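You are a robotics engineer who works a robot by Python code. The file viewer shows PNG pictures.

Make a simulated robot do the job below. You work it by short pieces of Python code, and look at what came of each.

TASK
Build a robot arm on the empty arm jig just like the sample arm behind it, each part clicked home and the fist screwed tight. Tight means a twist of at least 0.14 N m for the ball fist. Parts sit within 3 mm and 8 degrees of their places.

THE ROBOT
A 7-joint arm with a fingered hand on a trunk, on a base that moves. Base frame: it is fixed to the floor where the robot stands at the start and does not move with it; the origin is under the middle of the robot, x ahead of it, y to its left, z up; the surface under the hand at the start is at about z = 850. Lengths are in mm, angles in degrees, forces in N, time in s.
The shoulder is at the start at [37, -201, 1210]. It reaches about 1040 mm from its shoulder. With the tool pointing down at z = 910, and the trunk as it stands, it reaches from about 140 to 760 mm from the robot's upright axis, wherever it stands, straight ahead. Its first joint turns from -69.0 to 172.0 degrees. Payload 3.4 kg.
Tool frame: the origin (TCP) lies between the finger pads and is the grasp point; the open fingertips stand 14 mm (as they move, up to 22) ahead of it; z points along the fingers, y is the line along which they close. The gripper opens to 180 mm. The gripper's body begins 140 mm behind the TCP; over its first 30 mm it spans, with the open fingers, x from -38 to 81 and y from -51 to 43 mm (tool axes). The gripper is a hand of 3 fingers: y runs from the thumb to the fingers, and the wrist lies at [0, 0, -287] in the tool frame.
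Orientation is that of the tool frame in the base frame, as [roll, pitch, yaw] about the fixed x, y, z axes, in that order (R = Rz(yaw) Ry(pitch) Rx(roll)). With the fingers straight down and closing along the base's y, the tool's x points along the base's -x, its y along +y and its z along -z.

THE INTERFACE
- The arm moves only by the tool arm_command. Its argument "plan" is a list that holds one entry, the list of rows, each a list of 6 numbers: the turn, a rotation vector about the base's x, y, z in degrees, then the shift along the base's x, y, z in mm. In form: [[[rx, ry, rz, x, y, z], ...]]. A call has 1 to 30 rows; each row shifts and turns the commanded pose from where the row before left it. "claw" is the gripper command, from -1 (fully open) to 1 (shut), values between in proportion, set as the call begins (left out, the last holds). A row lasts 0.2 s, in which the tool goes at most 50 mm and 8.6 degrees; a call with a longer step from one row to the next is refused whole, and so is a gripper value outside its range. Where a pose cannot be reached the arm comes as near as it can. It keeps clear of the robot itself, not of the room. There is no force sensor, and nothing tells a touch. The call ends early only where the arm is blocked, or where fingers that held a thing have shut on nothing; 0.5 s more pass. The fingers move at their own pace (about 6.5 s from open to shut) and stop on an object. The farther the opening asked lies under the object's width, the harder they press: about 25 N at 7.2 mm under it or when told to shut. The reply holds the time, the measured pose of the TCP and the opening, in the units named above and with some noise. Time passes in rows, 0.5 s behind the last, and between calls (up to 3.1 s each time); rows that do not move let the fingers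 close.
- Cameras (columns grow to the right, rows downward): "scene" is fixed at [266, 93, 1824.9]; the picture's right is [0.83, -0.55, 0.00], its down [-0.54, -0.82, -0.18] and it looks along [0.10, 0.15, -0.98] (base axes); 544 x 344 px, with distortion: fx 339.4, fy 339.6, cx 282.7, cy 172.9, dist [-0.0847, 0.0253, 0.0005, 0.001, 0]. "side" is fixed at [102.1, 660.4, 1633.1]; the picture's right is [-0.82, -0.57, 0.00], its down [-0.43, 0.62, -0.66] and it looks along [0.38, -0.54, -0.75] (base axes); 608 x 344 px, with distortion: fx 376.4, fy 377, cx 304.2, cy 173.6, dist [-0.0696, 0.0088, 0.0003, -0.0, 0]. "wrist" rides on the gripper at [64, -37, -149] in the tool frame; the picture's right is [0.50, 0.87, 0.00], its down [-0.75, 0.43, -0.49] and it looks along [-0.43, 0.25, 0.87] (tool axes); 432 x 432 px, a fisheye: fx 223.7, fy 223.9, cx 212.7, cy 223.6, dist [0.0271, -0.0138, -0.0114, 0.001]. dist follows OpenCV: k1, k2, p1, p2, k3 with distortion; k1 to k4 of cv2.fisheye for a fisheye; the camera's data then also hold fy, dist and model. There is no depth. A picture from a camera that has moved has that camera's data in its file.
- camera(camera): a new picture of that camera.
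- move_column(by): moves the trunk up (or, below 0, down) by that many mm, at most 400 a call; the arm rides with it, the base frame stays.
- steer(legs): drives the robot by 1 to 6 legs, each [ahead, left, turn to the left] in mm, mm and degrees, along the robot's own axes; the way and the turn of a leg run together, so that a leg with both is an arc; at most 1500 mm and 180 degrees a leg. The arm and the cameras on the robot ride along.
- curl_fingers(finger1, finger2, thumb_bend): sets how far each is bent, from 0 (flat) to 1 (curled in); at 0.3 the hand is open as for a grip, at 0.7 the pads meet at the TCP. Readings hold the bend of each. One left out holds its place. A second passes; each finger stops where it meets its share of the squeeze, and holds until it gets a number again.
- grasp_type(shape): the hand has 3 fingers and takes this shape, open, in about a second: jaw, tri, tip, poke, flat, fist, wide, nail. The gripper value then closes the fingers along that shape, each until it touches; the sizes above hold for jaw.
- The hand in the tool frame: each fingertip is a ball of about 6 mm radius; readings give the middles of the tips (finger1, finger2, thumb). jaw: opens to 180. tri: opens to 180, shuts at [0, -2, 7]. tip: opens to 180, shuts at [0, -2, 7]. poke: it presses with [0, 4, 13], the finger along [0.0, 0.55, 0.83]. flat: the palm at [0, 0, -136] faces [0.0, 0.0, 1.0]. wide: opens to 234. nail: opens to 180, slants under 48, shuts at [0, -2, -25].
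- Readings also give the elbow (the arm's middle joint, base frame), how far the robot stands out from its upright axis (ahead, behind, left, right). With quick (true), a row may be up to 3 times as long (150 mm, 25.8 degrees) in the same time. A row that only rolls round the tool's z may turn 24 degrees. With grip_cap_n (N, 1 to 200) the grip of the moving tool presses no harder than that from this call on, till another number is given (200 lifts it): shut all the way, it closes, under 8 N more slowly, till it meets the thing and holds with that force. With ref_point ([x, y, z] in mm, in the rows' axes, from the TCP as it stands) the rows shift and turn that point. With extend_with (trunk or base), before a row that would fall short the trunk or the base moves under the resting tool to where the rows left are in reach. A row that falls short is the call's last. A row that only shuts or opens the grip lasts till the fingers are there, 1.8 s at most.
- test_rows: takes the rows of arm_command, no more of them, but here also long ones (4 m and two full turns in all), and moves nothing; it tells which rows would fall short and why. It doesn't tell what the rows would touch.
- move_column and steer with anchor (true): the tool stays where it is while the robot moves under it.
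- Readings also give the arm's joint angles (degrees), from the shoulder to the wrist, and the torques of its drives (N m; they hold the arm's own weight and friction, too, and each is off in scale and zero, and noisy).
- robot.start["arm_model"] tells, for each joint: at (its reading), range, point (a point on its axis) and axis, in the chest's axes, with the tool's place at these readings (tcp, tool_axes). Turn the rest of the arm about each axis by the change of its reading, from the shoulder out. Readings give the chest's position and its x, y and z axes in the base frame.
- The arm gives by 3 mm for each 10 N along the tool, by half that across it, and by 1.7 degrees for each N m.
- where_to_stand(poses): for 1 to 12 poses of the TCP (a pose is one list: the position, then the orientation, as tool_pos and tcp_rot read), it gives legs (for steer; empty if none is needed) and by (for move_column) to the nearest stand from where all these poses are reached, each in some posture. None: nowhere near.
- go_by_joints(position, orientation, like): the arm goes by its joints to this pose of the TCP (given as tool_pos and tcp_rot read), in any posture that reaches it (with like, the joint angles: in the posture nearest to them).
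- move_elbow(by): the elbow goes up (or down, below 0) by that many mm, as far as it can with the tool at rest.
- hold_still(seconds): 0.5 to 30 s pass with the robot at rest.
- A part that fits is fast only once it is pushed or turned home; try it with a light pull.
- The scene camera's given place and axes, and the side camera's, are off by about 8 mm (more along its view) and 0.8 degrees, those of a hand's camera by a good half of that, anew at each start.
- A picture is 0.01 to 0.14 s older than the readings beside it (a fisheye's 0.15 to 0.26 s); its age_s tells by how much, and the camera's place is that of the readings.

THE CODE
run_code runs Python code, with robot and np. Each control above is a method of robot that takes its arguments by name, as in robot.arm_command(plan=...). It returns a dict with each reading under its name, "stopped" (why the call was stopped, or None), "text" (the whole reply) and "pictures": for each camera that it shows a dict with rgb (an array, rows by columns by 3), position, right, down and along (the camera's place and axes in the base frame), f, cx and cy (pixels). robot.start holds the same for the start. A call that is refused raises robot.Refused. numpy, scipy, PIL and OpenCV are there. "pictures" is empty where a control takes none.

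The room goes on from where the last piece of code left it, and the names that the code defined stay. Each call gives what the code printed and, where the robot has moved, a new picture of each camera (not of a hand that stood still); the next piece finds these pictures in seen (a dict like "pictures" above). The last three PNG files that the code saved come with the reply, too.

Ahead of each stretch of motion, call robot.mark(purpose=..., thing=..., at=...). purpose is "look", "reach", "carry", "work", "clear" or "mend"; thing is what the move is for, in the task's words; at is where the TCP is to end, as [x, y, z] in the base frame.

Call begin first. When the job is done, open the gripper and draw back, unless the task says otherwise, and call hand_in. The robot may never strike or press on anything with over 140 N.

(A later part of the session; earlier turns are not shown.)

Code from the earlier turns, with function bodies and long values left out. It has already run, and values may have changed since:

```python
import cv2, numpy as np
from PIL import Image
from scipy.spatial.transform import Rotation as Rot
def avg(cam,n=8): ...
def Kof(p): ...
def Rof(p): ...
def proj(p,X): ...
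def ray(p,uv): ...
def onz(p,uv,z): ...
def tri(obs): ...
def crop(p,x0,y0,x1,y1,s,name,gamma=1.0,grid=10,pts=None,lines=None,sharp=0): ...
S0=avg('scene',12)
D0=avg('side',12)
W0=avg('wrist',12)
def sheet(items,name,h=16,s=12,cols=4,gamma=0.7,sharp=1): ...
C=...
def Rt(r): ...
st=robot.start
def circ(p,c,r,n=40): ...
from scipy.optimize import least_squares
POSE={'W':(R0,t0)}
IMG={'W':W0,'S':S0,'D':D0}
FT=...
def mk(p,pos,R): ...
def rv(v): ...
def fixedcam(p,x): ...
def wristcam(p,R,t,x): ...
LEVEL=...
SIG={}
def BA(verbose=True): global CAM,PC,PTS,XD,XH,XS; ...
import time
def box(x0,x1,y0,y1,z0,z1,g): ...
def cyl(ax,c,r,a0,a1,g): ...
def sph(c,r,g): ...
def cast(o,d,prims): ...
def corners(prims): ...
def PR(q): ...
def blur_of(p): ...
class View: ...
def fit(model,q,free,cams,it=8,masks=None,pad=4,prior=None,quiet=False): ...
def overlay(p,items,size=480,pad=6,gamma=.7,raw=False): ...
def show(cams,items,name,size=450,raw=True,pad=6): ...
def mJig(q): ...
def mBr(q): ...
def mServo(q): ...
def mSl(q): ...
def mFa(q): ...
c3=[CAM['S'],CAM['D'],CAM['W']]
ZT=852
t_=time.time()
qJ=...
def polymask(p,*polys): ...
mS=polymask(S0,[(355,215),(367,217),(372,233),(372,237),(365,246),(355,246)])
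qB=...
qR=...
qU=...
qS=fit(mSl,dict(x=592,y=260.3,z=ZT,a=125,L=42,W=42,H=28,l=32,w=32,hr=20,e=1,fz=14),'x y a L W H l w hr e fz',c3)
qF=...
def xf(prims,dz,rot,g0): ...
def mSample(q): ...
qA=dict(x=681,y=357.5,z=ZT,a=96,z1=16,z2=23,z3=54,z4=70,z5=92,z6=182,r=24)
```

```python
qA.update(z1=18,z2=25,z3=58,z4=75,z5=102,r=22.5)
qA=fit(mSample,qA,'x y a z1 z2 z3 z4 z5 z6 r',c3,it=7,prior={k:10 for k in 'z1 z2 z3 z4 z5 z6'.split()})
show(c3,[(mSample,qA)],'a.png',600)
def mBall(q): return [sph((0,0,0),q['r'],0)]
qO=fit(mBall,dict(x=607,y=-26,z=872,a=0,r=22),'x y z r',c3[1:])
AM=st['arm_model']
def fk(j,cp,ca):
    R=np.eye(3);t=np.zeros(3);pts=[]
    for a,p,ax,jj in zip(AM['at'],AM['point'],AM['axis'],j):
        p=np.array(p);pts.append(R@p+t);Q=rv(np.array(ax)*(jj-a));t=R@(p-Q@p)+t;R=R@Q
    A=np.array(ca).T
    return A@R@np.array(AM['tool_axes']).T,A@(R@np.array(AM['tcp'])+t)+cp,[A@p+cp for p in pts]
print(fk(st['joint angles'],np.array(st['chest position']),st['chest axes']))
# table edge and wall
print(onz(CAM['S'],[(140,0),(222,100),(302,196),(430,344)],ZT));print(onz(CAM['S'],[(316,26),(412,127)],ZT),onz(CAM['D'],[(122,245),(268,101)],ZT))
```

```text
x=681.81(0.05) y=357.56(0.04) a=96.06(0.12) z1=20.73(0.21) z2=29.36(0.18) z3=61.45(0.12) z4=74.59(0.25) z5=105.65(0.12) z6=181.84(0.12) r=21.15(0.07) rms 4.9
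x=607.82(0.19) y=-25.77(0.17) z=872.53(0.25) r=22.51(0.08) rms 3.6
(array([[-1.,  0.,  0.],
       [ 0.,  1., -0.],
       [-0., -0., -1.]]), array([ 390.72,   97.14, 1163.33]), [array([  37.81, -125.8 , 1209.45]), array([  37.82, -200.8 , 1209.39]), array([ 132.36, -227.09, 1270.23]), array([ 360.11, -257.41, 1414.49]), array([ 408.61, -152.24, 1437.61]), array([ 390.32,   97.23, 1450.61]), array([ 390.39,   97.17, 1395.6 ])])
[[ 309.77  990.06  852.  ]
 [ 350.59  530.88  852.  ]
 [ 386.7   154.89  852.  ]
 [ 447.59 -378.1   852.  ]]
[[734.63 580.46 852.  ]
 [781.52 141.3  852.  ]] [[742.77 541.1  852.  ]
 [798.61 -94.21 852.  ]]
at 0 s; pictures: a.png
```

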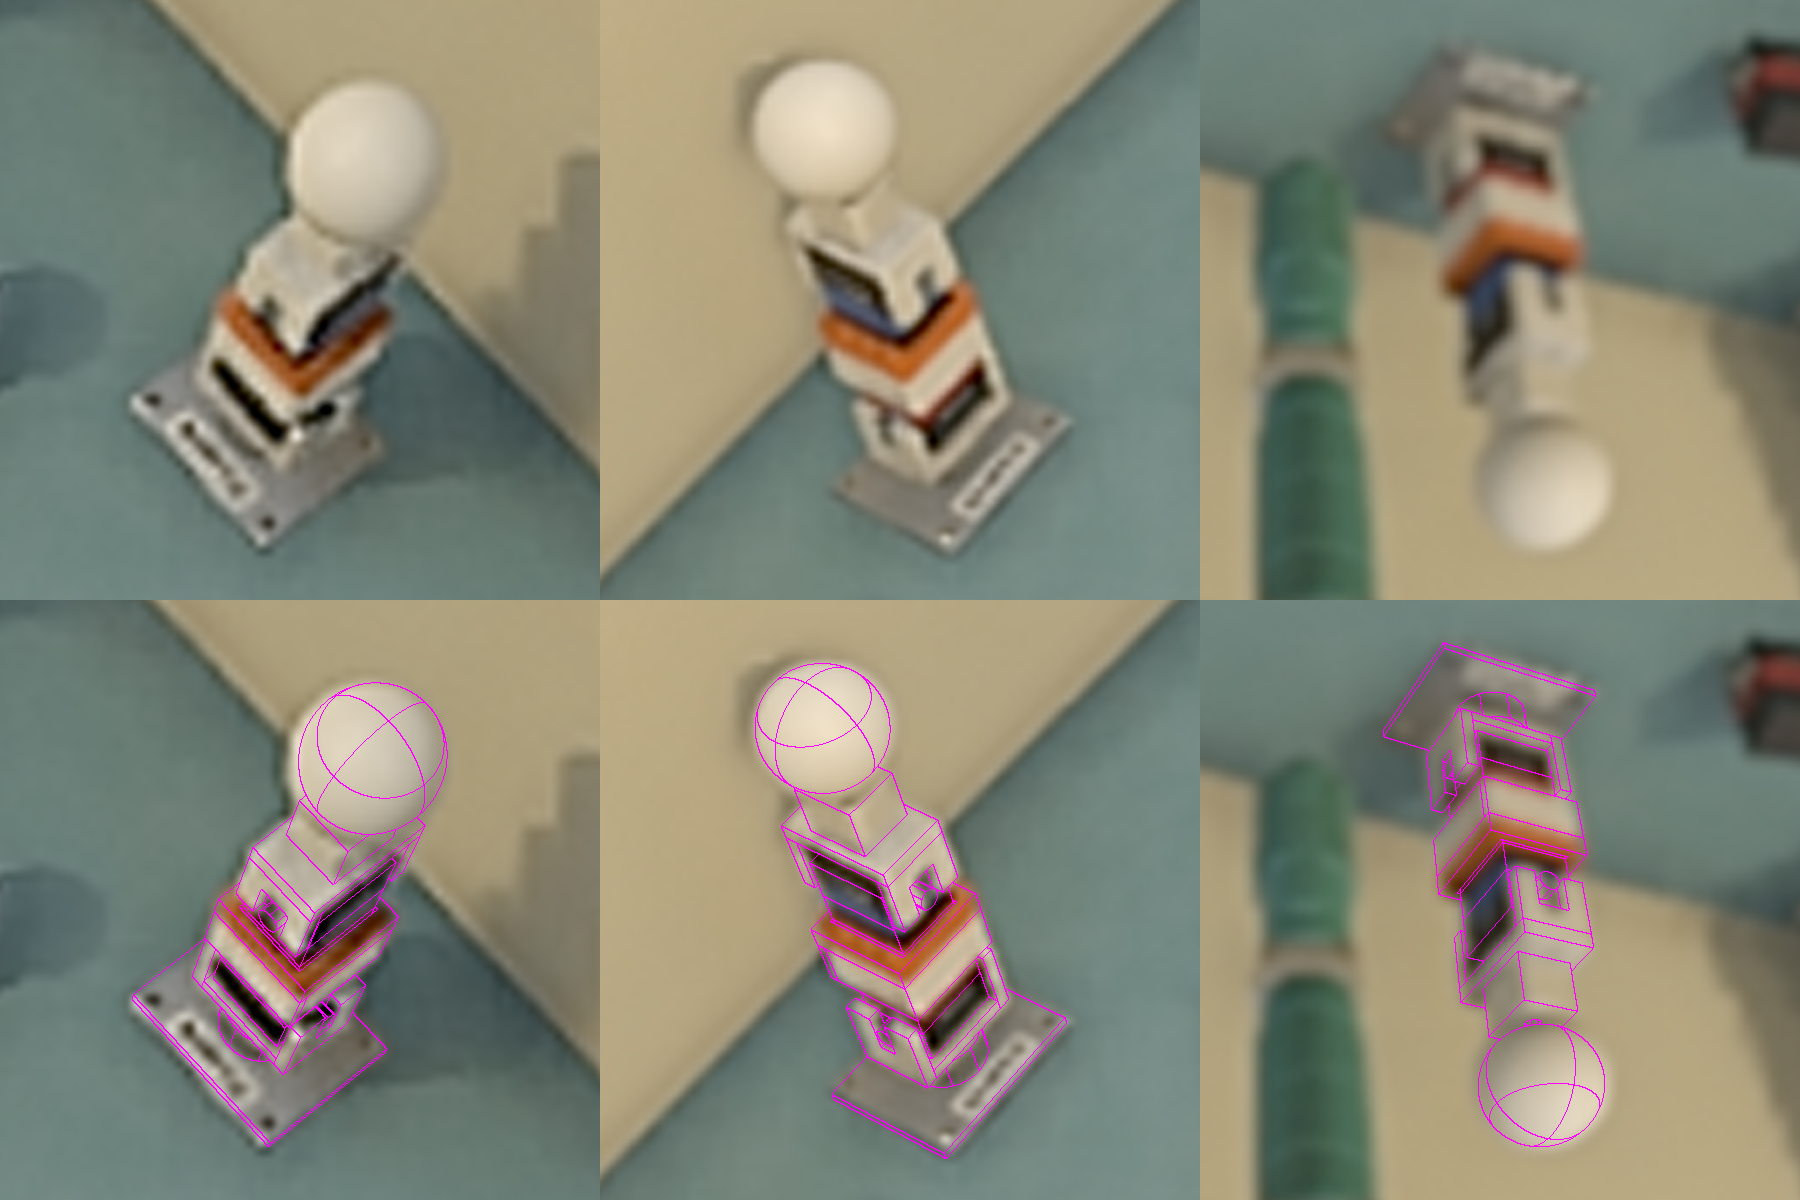

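```python
RD=np.diag([-1.,1,-1])
def Rpsi(psi): return rv([0,0,psi])@RD
HE_R=Rof(W0)@RD; HE_t=np.array([64.,-37,-149])
def toolfromcam(p):
    R=Rof(p).T@HE_R; return R,p['position']-R@HE_t
CMD=[RD.copy(),toolfromcam(W0)[1].copy()]
LOG=[]
def rep(r,tag=''):
    global last
    last=r;LOG.append((tag,{k:v for k,v in r.items() if k not in('pictures',)},CMD[0].copy(),CMD[1].copy()))
    R,t=Rt(r)
    print(tag,'t',r['time_s'],'stop',r['stopped'],'pos',t,'d',(t-CMD[1]).round(1),'drot',np.degrees(Rot.from_matrix(R@CMD[0].T).as_rotvec()).round(2))
    if 'wrist' in r.get('pictures',{}):
        R,t=toolfromcam(r['pictures']['wrist']);print('   cam d',(t-CMD[1]).round(2),np.degrees(Rot.from_matrix(R@CMD[0].T).as_rotvec()).round(2))
    print('   gap',r['finger_gap'],'bend',r['bend'],'tips',r['fingertips'],'\n   j',r['joint angles'],'tq',r['joint torques'])
def rows_to(way,v=38,w=7.0,nmin=2,ease=True):
    # way: list of (R,t); a smooth path through them (corners rounded)
    Rs=[CMD[0]]+[a for a,b in way];ts=[CMD[1]]+[np.array(b,float) for a,b in way]
    Ls=[max(np.linalg.norm(ts[i+1]-ts[i])/v,np.degrees(Rot.from_matrix(Rs[i+1]@Rs[i].T).magnitude())/w,1e-6) for i in range(len(way))]
    cum=np.r_[0,np.cumsum(Ls)];n=nmin
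    while True:
        sp=np.minimum(1,np.minimum(np.arange(n)+1,n-np.arange(n))/2.5) if ease else np.ones(n)
        if sp.sum()>=cum[-1]-1e-9:break
        n+=1
    s=np.r_[0,np.cumsum(sp)]/sp.sum()*cum[-1];P_=[]
    for x in s:
        i=min(np.searchsorted(cum,x,side='right')-1,len(way)-1);f=(x-cum[i])/Ls[i]
        P_.append((Rot.from_rotvec(Rot.from_matrix(Rs[i+1]@Rs[i].T).as_rotvec()*f).as_matrix()@Rs[i],ts[i]+f*(ts[i+1]-ts[i])))
    return [np.r_[np.degrees(Rot.from_matrix(b[0]@a[0].T).as_rotvec()),b[1]-a[1]].round(4).tolist() for a,b in zip(P_[:-1],P_[1:])]
def go(way,tag='',v=38,w=7.0,nmin=2,ease=True,hold=0,**kw):
    rows=rows_to(way,v,w,nmin,ease)+[[0]*6]*hold
    assert len(rows)<=30,len(rows)
    r=robot.arm_command(plan=[rows],**kw)
    CMD[0]=way[-1][0].copy();CMD[1]=np.array(way[-1][1],float)
    rep(r,tag)
    if r['stopped']: print(r['text'])
    return r
def test(way,**k): print(robot.test_rows(plan=[rows_to(way,**k)])['text'])
def U(a): return np.array([np.cos(np.radians(a)),np.sin(np.radians(a)),0])
gB=np.array([qB['x'],qB['y'],0])+24*U(qB['a'])
way=[(Rpsi(qB['a']-90),gB+[0,0,955])]
test(way)
robot.mark(purpose='reach',thing='lower bracket of the robot arm',at=way[-1][1].tolist())
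r=go(way,'hoverB',claw=-0.25)
print(r['text'])
def snap(k,n=6,fixed=False):
    p=avg('wrist',n);IMG[k]=p;POSE[k]=toolfromcam(p);CAM[k]=wristcam(p,*POSE[k],XH)
    print(k,'tool',POSE[k][1],'d',POSE[k][1]-CMD[1],np.degrees(Rot.from_matrix(POSE[k][0]@CMD[0].T).as_rotvec()).round(2))
    if fixed: FIX[k]=(avg('scene',6),avg('side',6))
    TIPS[k]=np.array(last['fingertips'])
    return CAM[k]
FIX={};TIPS={}
POSE['W']=toolfromcam(W0);BA(False)
p=snap('w1',fixed=True)
crop(p,0,0,432,432,3,'a.png',0.8,grid=20,pts=proj(p,list(PTS.values())),lines=[circ(p,POSE['w1'][0]@T+POSE['w1'][1],6) for T in TIPS['w1']],sharp=1)
show([p],[(mBr,qB)],'b.png',600)
```

```text
every row is in reach
fingertips at the last pose, as now bent (base frame): [[392.0, -56.0, 948.0], [497.0, 73.0, 948.0], [556.0, -83.0, 948.0]]
hoverB t 3.1 stop None pos [482.3 -21.5 954.3] d [-1.6  1.4 -0.7] drot [ 0.    0.   -0.12]
   gap 110.8 bend [0.45, 0.45, 0.45] tips [[54.0, 30.8, 7.7], [-54.2, 30.7, 7.2], [0.8, -63.1, 6.8]] 
   j [104.9, 29.2, -99.7, 99.4, -80.9, 84.5, 108.4] tq [20.28, 1.47, 9.69, 0.88, 0.69, 0.23, 0.3]
time_s: 3.1
tool_pos: [482.3, -21.5, 954.3]
tcp_rot: [180.0, 0.0, -129.4]
finger_gap: 110.8
shape: jaw
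bend: [0.45, 0.45, 0.45]
fingertips: [[54.0, 30.8, 7.7], [-54.2, 30.7, 7.2], [0.8, -63.1, 6.8]]
joint angles: [104.9, 29.2, -99.7, 99.4, -80.9, 84.5, 108.4]
joint torques: [20.28, 1.47, 9.69, 0.88, 0.69, 0.23, 0.3]
elbow: [383.4, -359.8, 1275.3]
joints allow a turn about the tool's z of: [60.0, -280.0]
trunk travel left (down, up): [-317.0, 226.0]
robot x, y, heading: [0.6, -1.4, -0.2]
stands out: [591.0, 256.0, 239.0, 437.0]
chest position: [21.2, -3.6, 1209.7]
chest axes: [[0.9981, 0.0002, -0.0619], [0.0, 1.0, 0.0031], [0.0619, -0.0031, 0.9981]]
w1 tool [480.72 -21.56 956.99] d [-3.18  1.39  1.99] [ 0.08  0.04 -0.11]
at 3 s; pictures: scene, wrist, side, a.png, b.png
```

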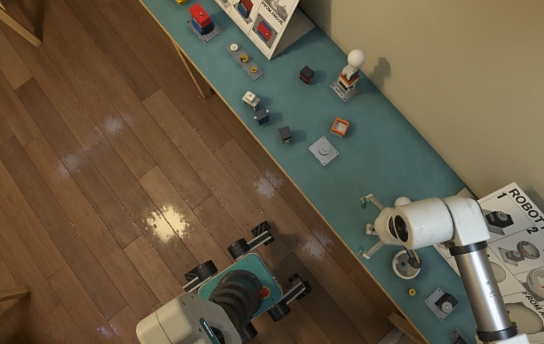

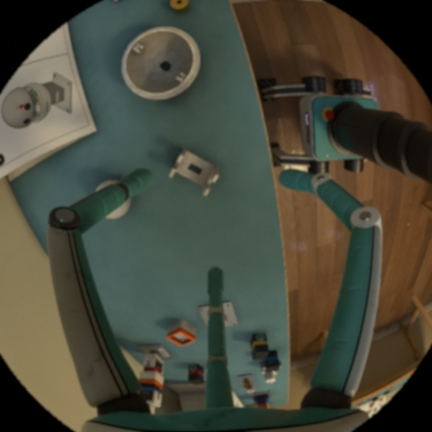

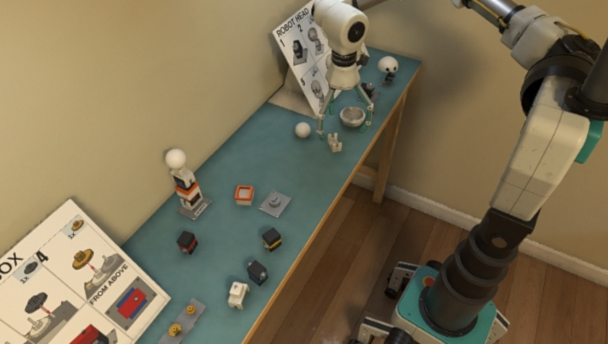

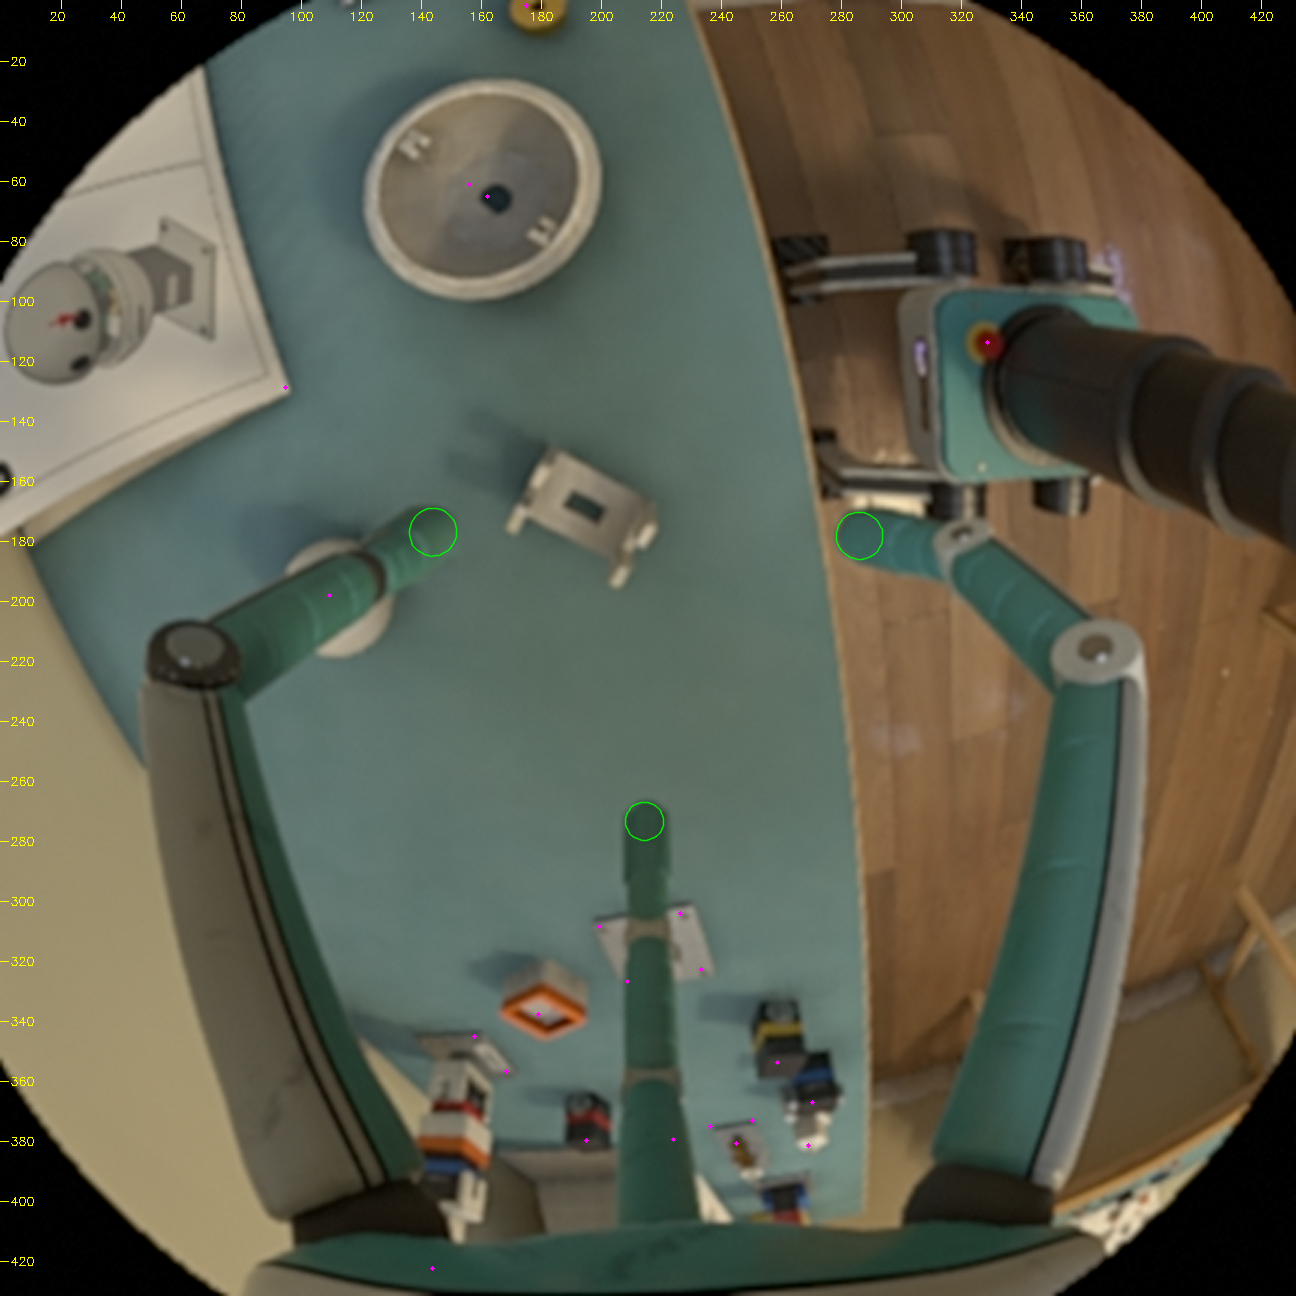

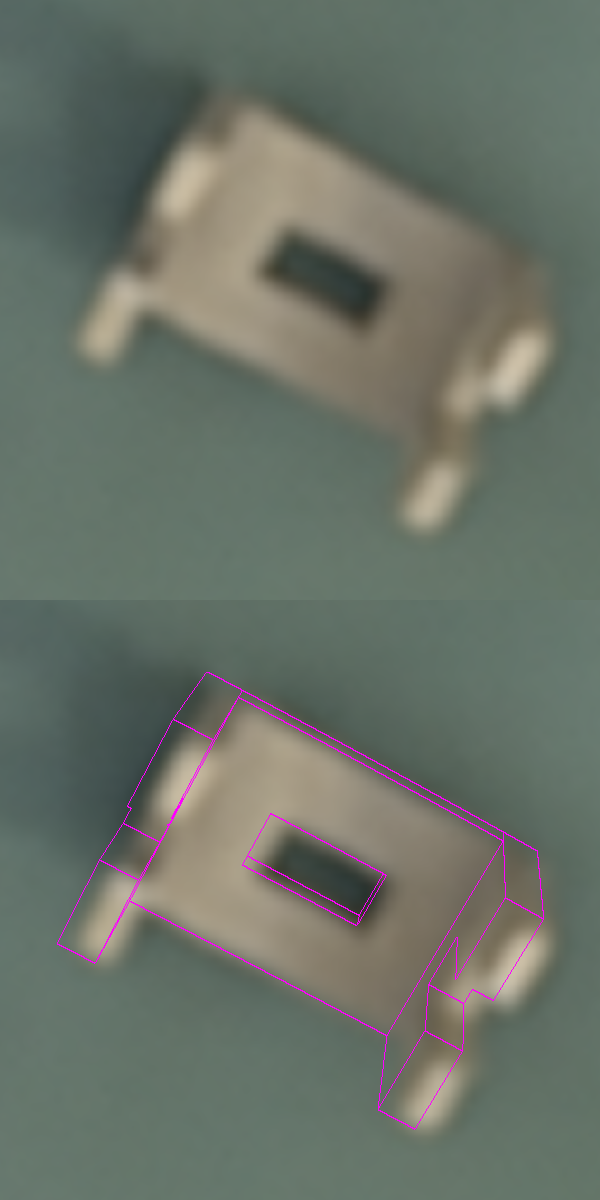

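```python
print(toolfromcam(seen['wrist'])[1],seen['wrist']['age_s'])
for i in range(3):
    pp=robot.camera(camera='wrist')['pictures']['wrist'];print(toolfromcam(pp)[1],pp['age_s'])
R,t=Rt(last);print(R.T@(IMG['w1']['position']-t))
print(robot.test_rows(plan=[[[0]*6]]))
p=CAM['w1']
sheet([(p,165,66),(p,96,130),(p,329,114),(p,228,312),(p,203,312),(p,181,337),(p,178,14),(p,162,350)],'a.png',h=14,s=12)
s1,d1=FIX['w1'];ims=[]
for c in (p,fixedcam(s1,XS),fixedcam(d1,XD)):
    row=[]
    for T in TIPS['w1']:
        T=POSE['w1'][0]@T+POSE['w1'][1];u,v=proj(c,T)[0];print(round(u,1),round(v,1));u=int(u);v=int(v)
        row.append(crop(c,u-14,v-14,u+14,v+14,14,None,0.7,grid=5,lines=[circ(c,T,6.5)],sharp=1))
    ims.append(np.hstack(row))
Image.fromarray(np.vstack(ims)).save('b.png')
```

```text
[480.72 -21.56 956.99] 0.201
[480.72 -21.56 956.99] 0.201
[480.72 -21.56 956.99] 0.201
[480.72 -21.56 956.99] 0.201
[  65.13  -36.03 -151.6 ]
{'stopped': None, 'text': 'every row is in reach\nfingertips at the last pose, as now bent (base frame): [[424.0, -44.0, 948.0], [492.0, 39.0, 948.0], [531.0, -62.0, 948.0]]', 'every row is in reach': '', 'fingertips at the last pose, as now bent (base frame)': [[424.0, -44.0, 948.0], [492.0, 39.0, 948.0], [531.0, -62.0, 948.0]], 'pictures': {}}
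286.1 178.1
214.4 273.2
143.9 176.9
360.1 248.6
362.7 206.0
397.6 230.7
362.1 131.0
323.8 138.4
332.4 112.8
at 3 s; pictures: scene, wrist, side, a.png, b.png
```

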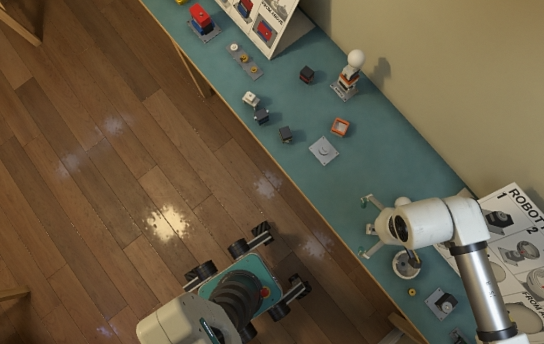

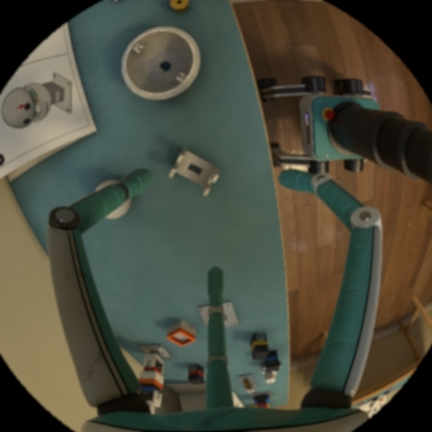

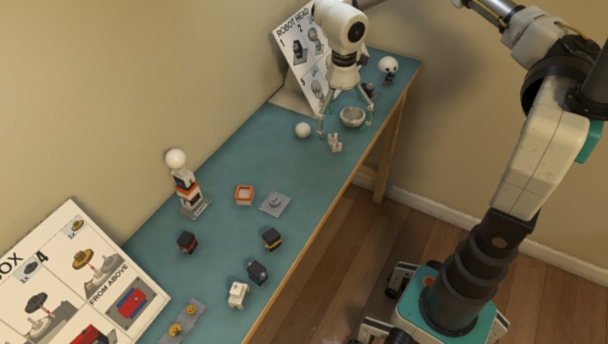

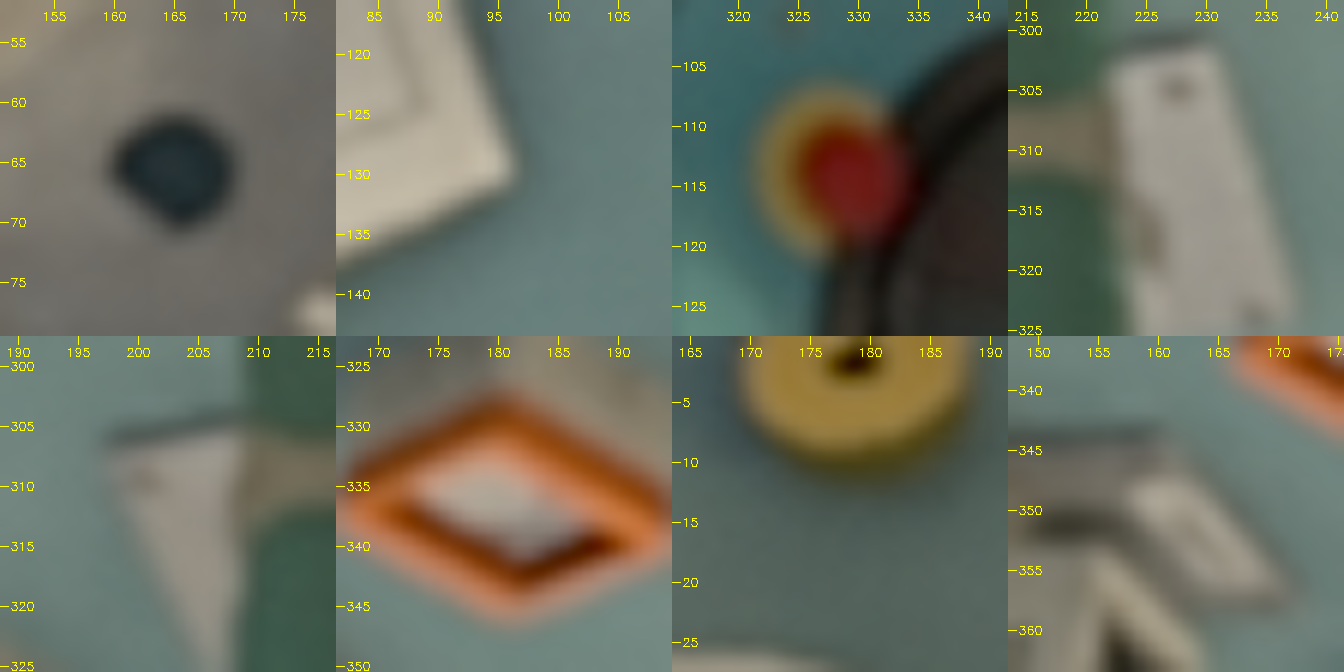

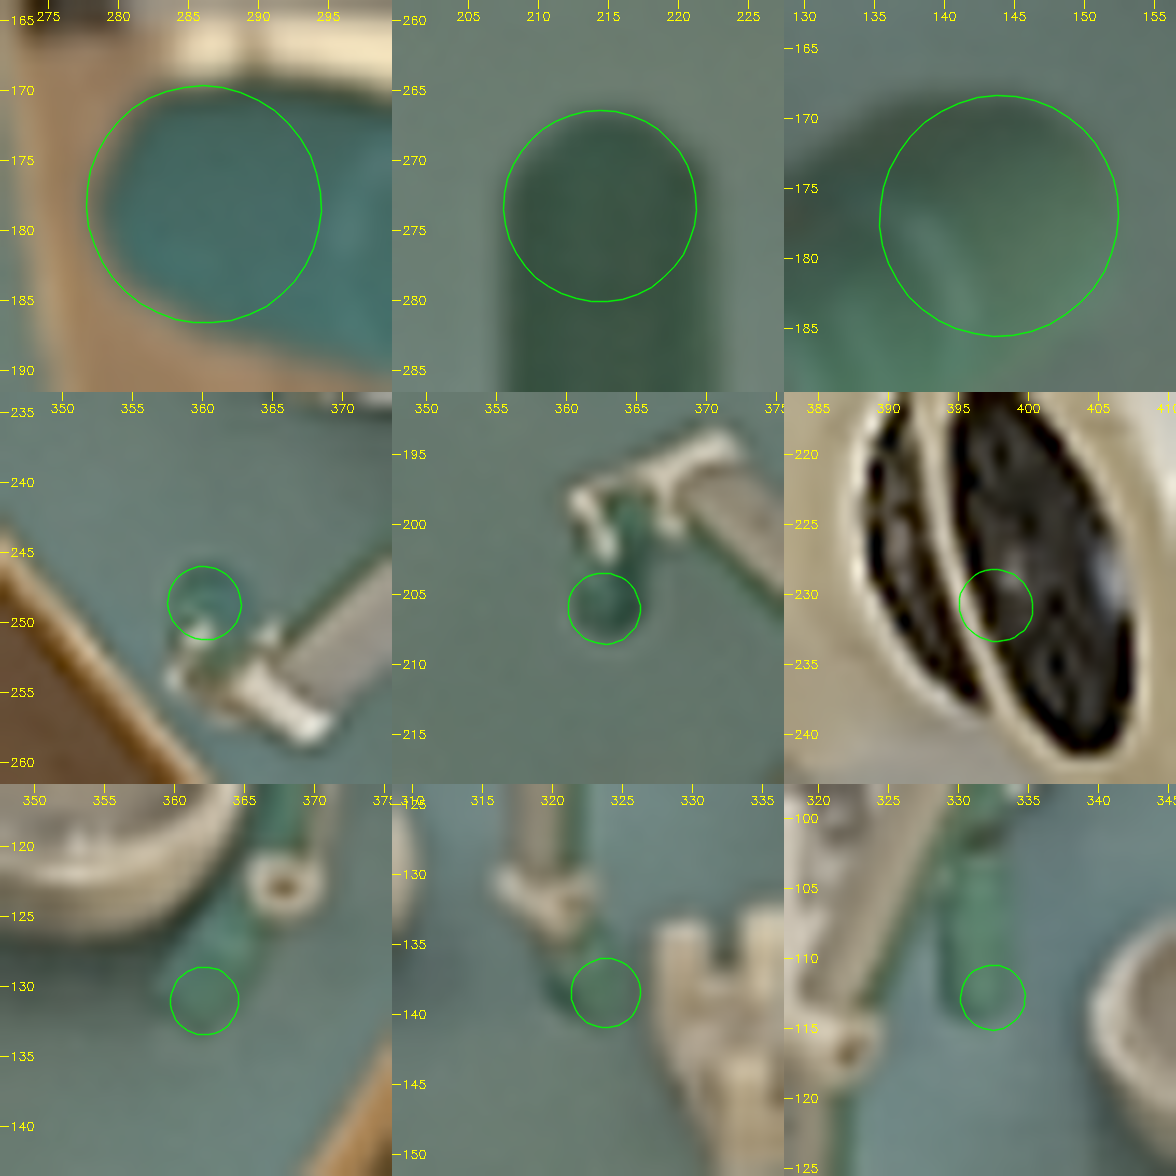

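```python
for n,uv in dict(bowlhole=(165.0,65.8),sign2=(96.6,130.6),button=(329.4,114.4),jig_near_right=(227.7,304.8),jig_far_right=(200.3,309.6),jig_near_left=(233.9,323.6),sleevetop=(180.7,338.9),nut=(178.4,1.0)).items(): C[n]['w1']=uv
SIG.update(nut=.8,sign2=.7,sign1=.7,bowl=.6,sleevetop=.6,button=.6,bowlhole=.6,stud=1,gear=.6)
ft=TIPS['w1']
FT+=[('w1','w1',ft[0],(286.4,177.9)),('w1','w1',ft[1],(214.9,273.2)),('w1','w1',ft[2],(143.4,176.9)),
 ('S','w1',ft[0],(360.1,248.5)),('S','w1',ft[1],(363.0,205.3)),('D','w1',ft[0],(361.0,130.4)),('D','w1',ft[1],(322.1,138.1)),('D','w1',ft[2],(331.0,112.4))]
def meanpose(a,b): return Rot.from_matrix([a[0],b[0]]).mean().as_matrix(),(a[1]+b[1])/2
POSE['W']=meanpose(toolfromcam(W0),Rt(st));POSE['w1']=meanpose(toolfromcam(IMG['w1']),Rt(last))
import inspect
def BA(verbose=True,pts=True):
    global PTS,XS,XD,XH,PC
    names=list(C);pk=[k for k in POSE if any(k in C[n] for n in C) or any(f[1]==k for f in FT)]
    def build(x):
        cams={'S':fixedcam(S0,x[0:6]),'D':fixedcam(D0,x[6:12])};ps={}
        for i,k in enumerate(pk):
            d=x[18+6*i:24+6*i];R,t=POSE[k];ps[k]=(rv(d[3:])@R,t+d[:3])
            cams[k]=wristcam(IMG.get(k,W0),*ps[k],x[12:18])
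        return cams,ps,x[18+6*len(pk):].reshape(-1,3)
    def res(x,show=False):
        cams,ps,X=build(x)
        r=[x[0:3]/6,x[3:6]/.6,x[6:9]/6,x[9:12]/.6,x[12:15]/4.5,x[15:18]/.45]
        for i in range(len(pk)): r+=[x[18+6*i:21+6*i]/.8,x[21+6*i:24+6*i]/.1]
        for c in cams:
            idx=[j for j,n in enumerate(names) if c in C[n]]
            if not idx: continue
            e=proj(cams[c],X[idx])-np.array([C[names[j]][c] for j in idx])
            r.append((e/np.array([SIG.get(names[j],.3) for j in idx])[:,None]).ravel())
            if show: print(c,{names[j]:tuple(np.round(ee,1).tolist()) for j,ee in zip(idx,e) if np.abs(ee).max()>.55},'rms',e.std().round(2))
        for c,k,P_,uv in FT:
            e=proj(cams[c],ps[k][0]@P_+ps[k][1])[0]-uv; r.append(e/.6)
            if show and np.abs(e).max()>.55: print('ft',c,k,e.round(1),end='; ')
        for L in LEVEL:
            z=np.array([X[names.index(n)][2] for n in L]); r.append((z-z.mean())/(.4 if L is LEVEL[0] else 1.0))
        return np.concatenate(r)
    c0=build(np.zeros(18+6*len(pk)))[0]
    X0=[PTS[n] if n in PTS else tri([(CAM[c],uv) for c,uv in C[n].items()])[0] for n in names]
    s=least_squares(res,np.r_[XS,XD,XH,np.zeros(6*len(pk)),np.ravel(X0)],loss='soft_l1',f_scale=2)
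    cc,PC,X=build(s.x);PTS=dict(zip(names,X));XS,XD,XH=s.x[:6],s.x[6:12],s.x[12:18]
    for k in POSE:
        if k not in PC: PC[k]=POSE[k];cc[k]=wristcam(IMG[k],*POSE[k],XH)
    CAM.update(cc)
    if verbose:
        res(s.x,True);sd=np.sqrt(np.diag(np.linalg.inv(s.jac.T@s.jac)))
        print('\nS',XS,'D',XD,'\nH',XH,sd[12:18])
        for i,k in enumerate(pk): print('pose',k,s.x[18+6*i:24+6*i],PC[k][1])
        if pts:
            for j,n in enumerate(names): print(n,PTS[n],sd[18+6*len(pk):].reshape(-1,3)[j].round(1))
BA()
c3=[CAM['S'],CAM['D'],CAM['W']]
qB=fit(mBr,qB,'x y z a L W t c H s sz kl kw',c3+[CAM['w1']],masks=[mS,None,None,None])
show([CAM['w1']],[(mBr,qB)],'b.png',600)
def snap(k,n=6,fixed=False):
    p=avg('wrist',n);IMG[k]=p;POSE[k]=meanpose(toolfromcam(p),Rt(last));CAM[k]=wristcam(p,*POSE[k],XH);PC[k]=POSE[k];CMDS[k]=(CMD[0].copy(),CMD[1].copy())
    R,t=toolfromcam(p)
    print(k,'tool',POSE[k][1],'cam d',t-CMD[1],np.degrees(Rot.from_matrix(R@CMD[0].T).as_rotvec()).round(2))
    if fixed: FIX[k]=(avg('scene',6),avg('side',6))
    TIPS[k]=np.array(last['fingertips'])
    return CAM[k]
CMDS={'w1':(CMD[0].copy(),CMD[1].copy())}
```

```text
S {'jig_far_right': (0.3, 0.6)} rms 0.22
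D {} rms 0.17
W {'yeltop': (-0.1, -0.7)} rms 0.22
w1 {} rms 0.17
ft S w1 [ 0.8 -0.2]; ft D w1 [0.9 0.3]; ft D w1 [0.6 0.2]; 
S [ 6.66  0.77 -7.28  0.12 -0.45 -0.32] D [ 6.85 -2.41 -0.47  0.31 -0.62  0.11] 
H [ 4.47 -7.06 -1.92 -0.4   0.16 -0.24] [0.58 0.61 0.52 0.17 0.17 0.13]
pose W [-0.26 -0.17 -0.04  0.01  0.01 -0.03] [ 394.34   94.53 1162.56]
pose w1 [ 0.04  0.2   0.16 -0.    0.01  0.04] [481.55 -21.33 955.81]
jig_far_right [541.   202.96 858.14] [1.1 1.1 1.5]
jig_near_right [492.92 197.78 858.31] [1.  1.1 1.4]
jig_near_left [487.01 257.36 857.98] [1.1 1.2 1.5]
jig_far_left [534.75 262.35 858.08] [1.2 1.2 1.5]
ball [605.94 -25.4  874.23] [1.5 1.2 2.4]
sball [ 679.62  356.58 1035.54] [1.6 1.5 1.6]
stud [421.15 472.77 910.35] [2.7 2.4 5.3]
redtop [601.83 448.45 894.95] [1.6 1.7 1.7]
bluetop [417.99 412.57 895.35] [1.3 1.5 1.6]
yeltop [444.74 328.49 895.96] [1.2 1.3 1.6]
sleevetop [590.23 259.81 881.04] [1.4 1.5 1.9]
s_scr_nl [654.05 383.   858.24] [1.7 1.7 1.5]
s_scr_nr [660.29 323.77 858.22] [1.6 1.5 1.5]
button [ 94.02 -49.67 412.93] [2.7 2.3 5. ]
nut [ 484.98 -230.79  867.41] [1.3 2.7 4.4]
sign1 [541.28 559.83 856.91] [2.2 2.3 2.6]
bowl [ 512.44 -158.2   884.14] [2.  2.4 4.2]
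bowlhole [ 511.82 -157.79  857.53] [1.1 1.3 2.2]
gear [481.78 555.2  870.12] [2.  2.2 2.7]
mat1 [503.51 531.41 857.79] [1.7 2.  2. ]
mat2 [464.29 528.17 856.94] [1.7 1.9 2. ]
sign2 [ 606.51 -107.8   857.16] [1.8 1.3 2.6]
x=501.49(0.04) y=-37.13(0.05) z=855.09(0.34) a=139.73(0.13) L=45.96(0.12) W=28.61(0.11) t=2.96(0.40) c=4.95(0.10) H=28.65(0.37) s=6.85(0.17) sz=11.87(0.50) kl=14.99(0.24) kw=8.07(0.16) rms 4.9
at 3 s; pictures: b.png
```

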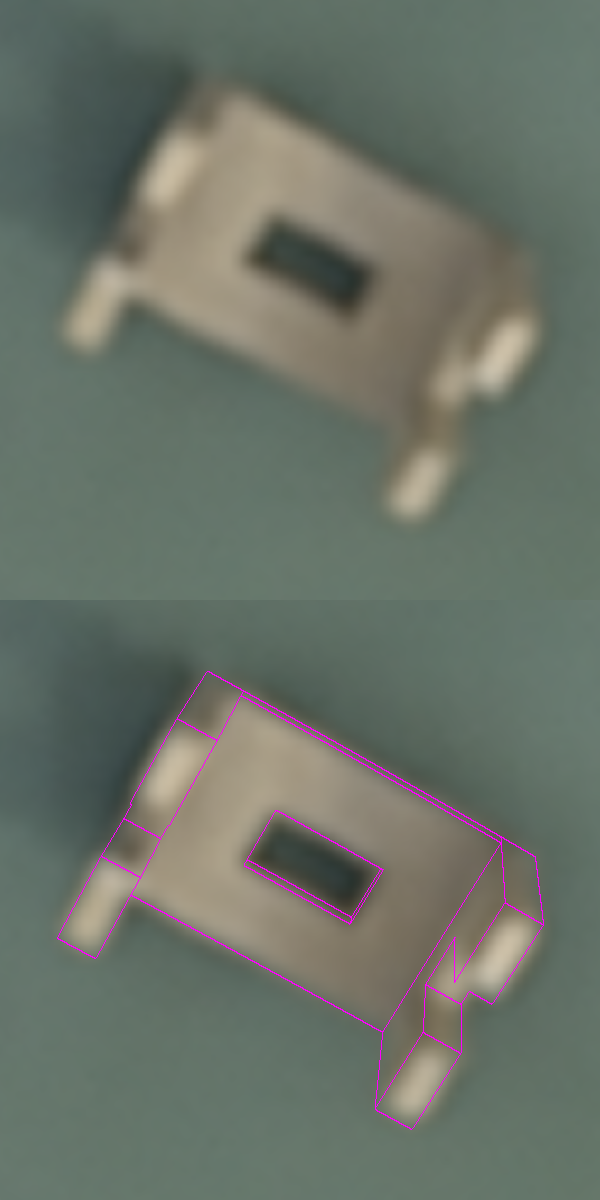

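```python
ZT=854.2
CMD[1]=PC['w1'][1].copy()
bend=lambda r:0.3+(96-r)/224
gB=np.array([qB['x'],qB['y'],ZT+19+7])+24.3*U(qB['a'])
robot.mark(purpose='reach',thing='lower bracket of the robot arm',at=gB.tolist())
r=robot.curl_fingers(finger1=bend(20),finger2=bend(20));rep(r,'pre')
r=go([(Rpsi(qB['a']-90),gB)],'downB',v=14,grip_cap_n=20)
def tipsdraw(k): return [circ(CAM[k],PC[k][0]@T+PC[k][1],6.3) for T in TIPS[k]]
p=snap('w2')
crop(p,110,130,290,310,6,'a.png',0.8,grid=20,lines=tipsdraw('w2'),sharp=1)
show([p],[(mBr,qB)],'b.png',600)
```

```text
pre t 4.2 stop None pos [482.2 -21.4 954.4] d [ 0.6 -0.1 -1.4] drot [ 0.    0.   -0.12]
   gap 61.3 bend [0.63, 0.63, 0.45] tips [[19.2, 10.6, 7.1], [-19.0, 10.8, 6.6], [0.8, -63.1, 6.8]] 
   j [104.9, 29.2, -99.7, 99.4, -80.9, 84.5, 108.4] tq [20.11, 2.06, 9.33, 0.36, 0.6, 0.18, 0.23]
downB t 6.5 stop None pos [483.  -22.1 879.9] d [ 0.  -0.7 -0.3] drot [-0.02  0.28 -0.13]
   gap 61.0 bend [0.63, 0.63, 0.45] tips [[19.2, 10.6, 7.1], [-19.0, 10.8, 6.6], [0.8, -63.1, 6.8]] 
   j [99.3, 28.4, -103.9, 98.8, -86.4, 78.5, 109.8] tq [19.9, 1.37, 9.32, 1.36, 0.63, 0.13, 0.31]
w2 tool [482.98 -21.68 879.7 ] cam d [-0.    0.15 -0.7 ] [-0.03  0.29 -0.21]
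at 6 s; pictures: scene, wrist, side, a.png, b.png
```

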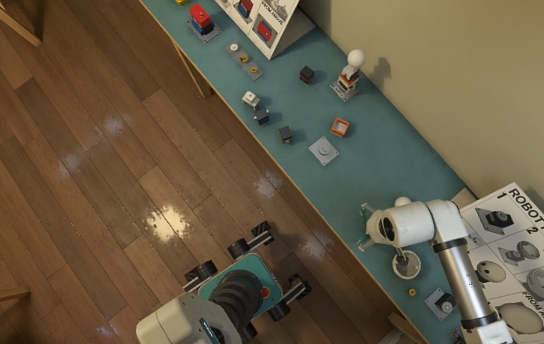

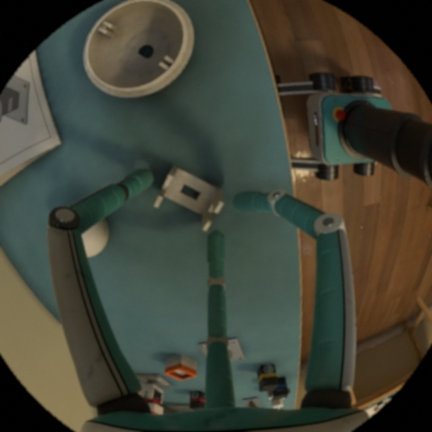

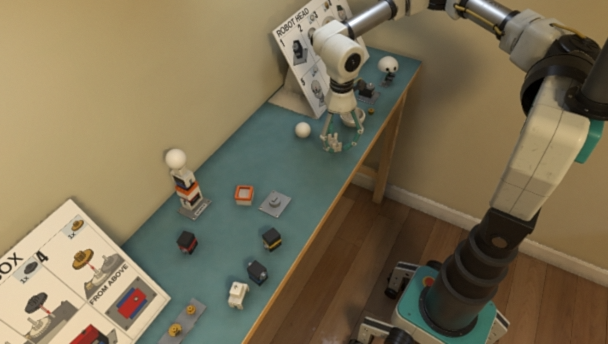

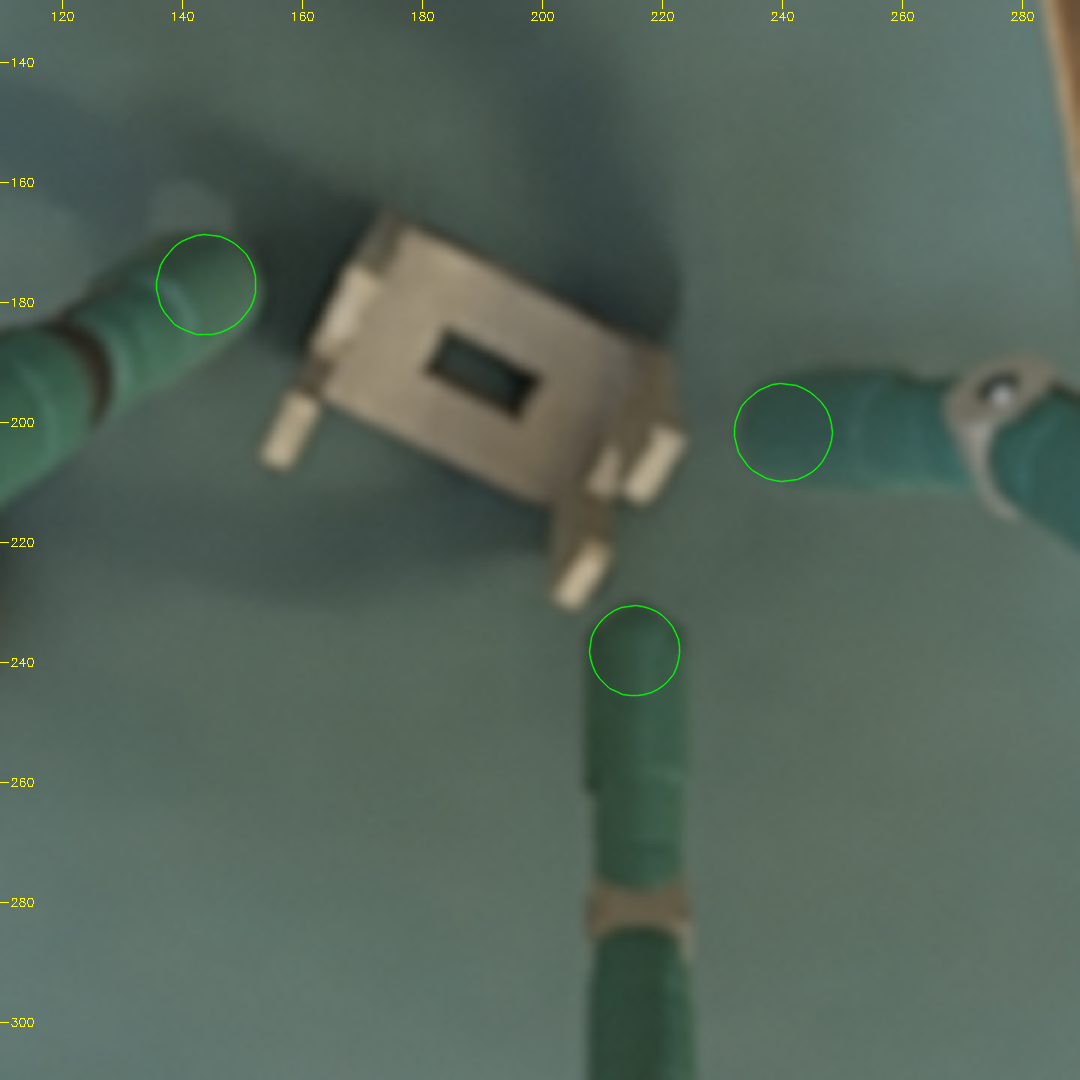

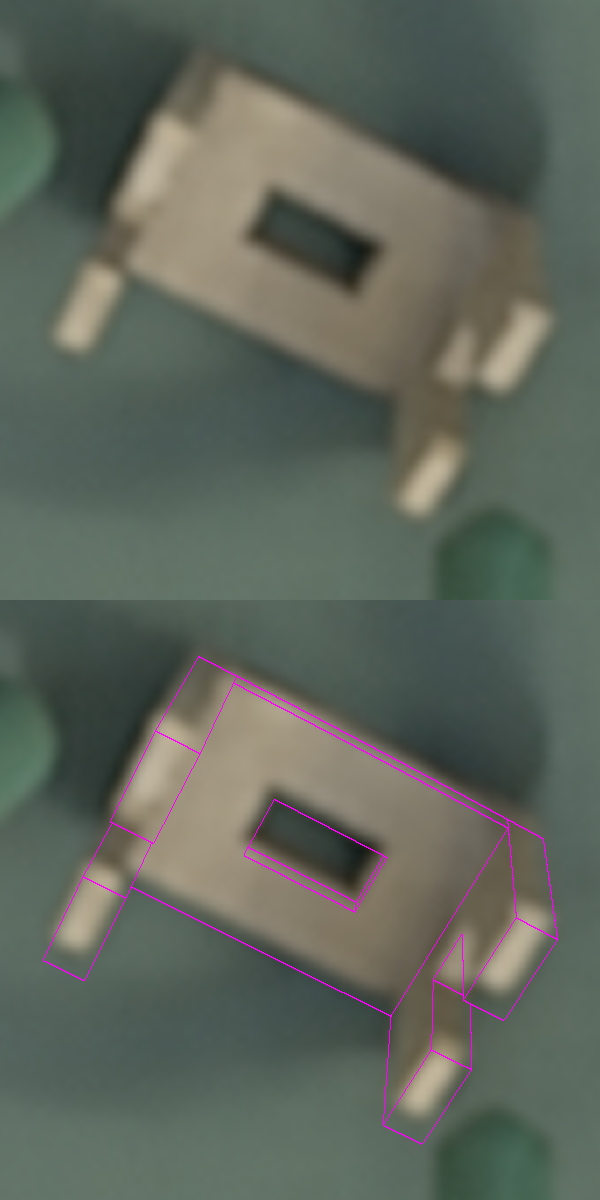

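```python
def intool(q,k):
    R,t=PC[k];Rq,tq=PR(q);return R.T@(tq-t),R.T@Rq
q2=fit(mBr,{**qB,'z':ZT,'H':30,'t':4},'x y a L W t c H s sz kl kw',[CAM['w2']]);print(intool(q2,'w2')[0])
q3=fit(mBr,q2,'x y z a L W t c H s sz kl kw',[CAM['w1'],CAM['w2']]);print(intool(q3,'w2')[0])
show([CAM['w1'],CAM['w2']],[(mBr,q3)],'b.png',600)
p=CAM['w2']
names=['bowlhole','sign2','button','jig_near_right','jig_far_right','sleevetop']
print(proj(p,[PTS[n] for n in names]))
sheet([(p,*proj(p,PTS[n])[0].astype(int)) for n in names],'a.png',h=18,s=11,cols=3)
```

```text
x=501.46(0.03) y=-37.62(0.05) a=139.80(0.08) L=45.98(0.07) W=28.45(0.08) t=0.33(0.09) c=4.22(0.06) H=25.58(0.14) s=7.98(0.12) sz=9.77(0.24) kl=15.42(0.14) kw=7.68(0.09) rms 5.7
[  0.05 -24.49  25.41]
x=501.49(0.03) y=-37.33(0.04) z=853.82(0.10) a=139.81(0.08) L=46.12(0.07) W=28.54(0.06) t=0.68(0.10) c=4.30(0.06) H=25.57(0.13) s=8.17(0.09) sz=8.96(0.19) kl=15.44(0.17) kw=7.92(0.07) rms 5.9
[ -0.2  -24.33  25.8 ]
[[144.07  51.42]
 [ 59.58 145.61]
 [340.42 114.33]
 [234.13 343.18]
 [202.76 348.02]
 [181.   376.29]]
at 6 s; pictures: b.png, a.png
```

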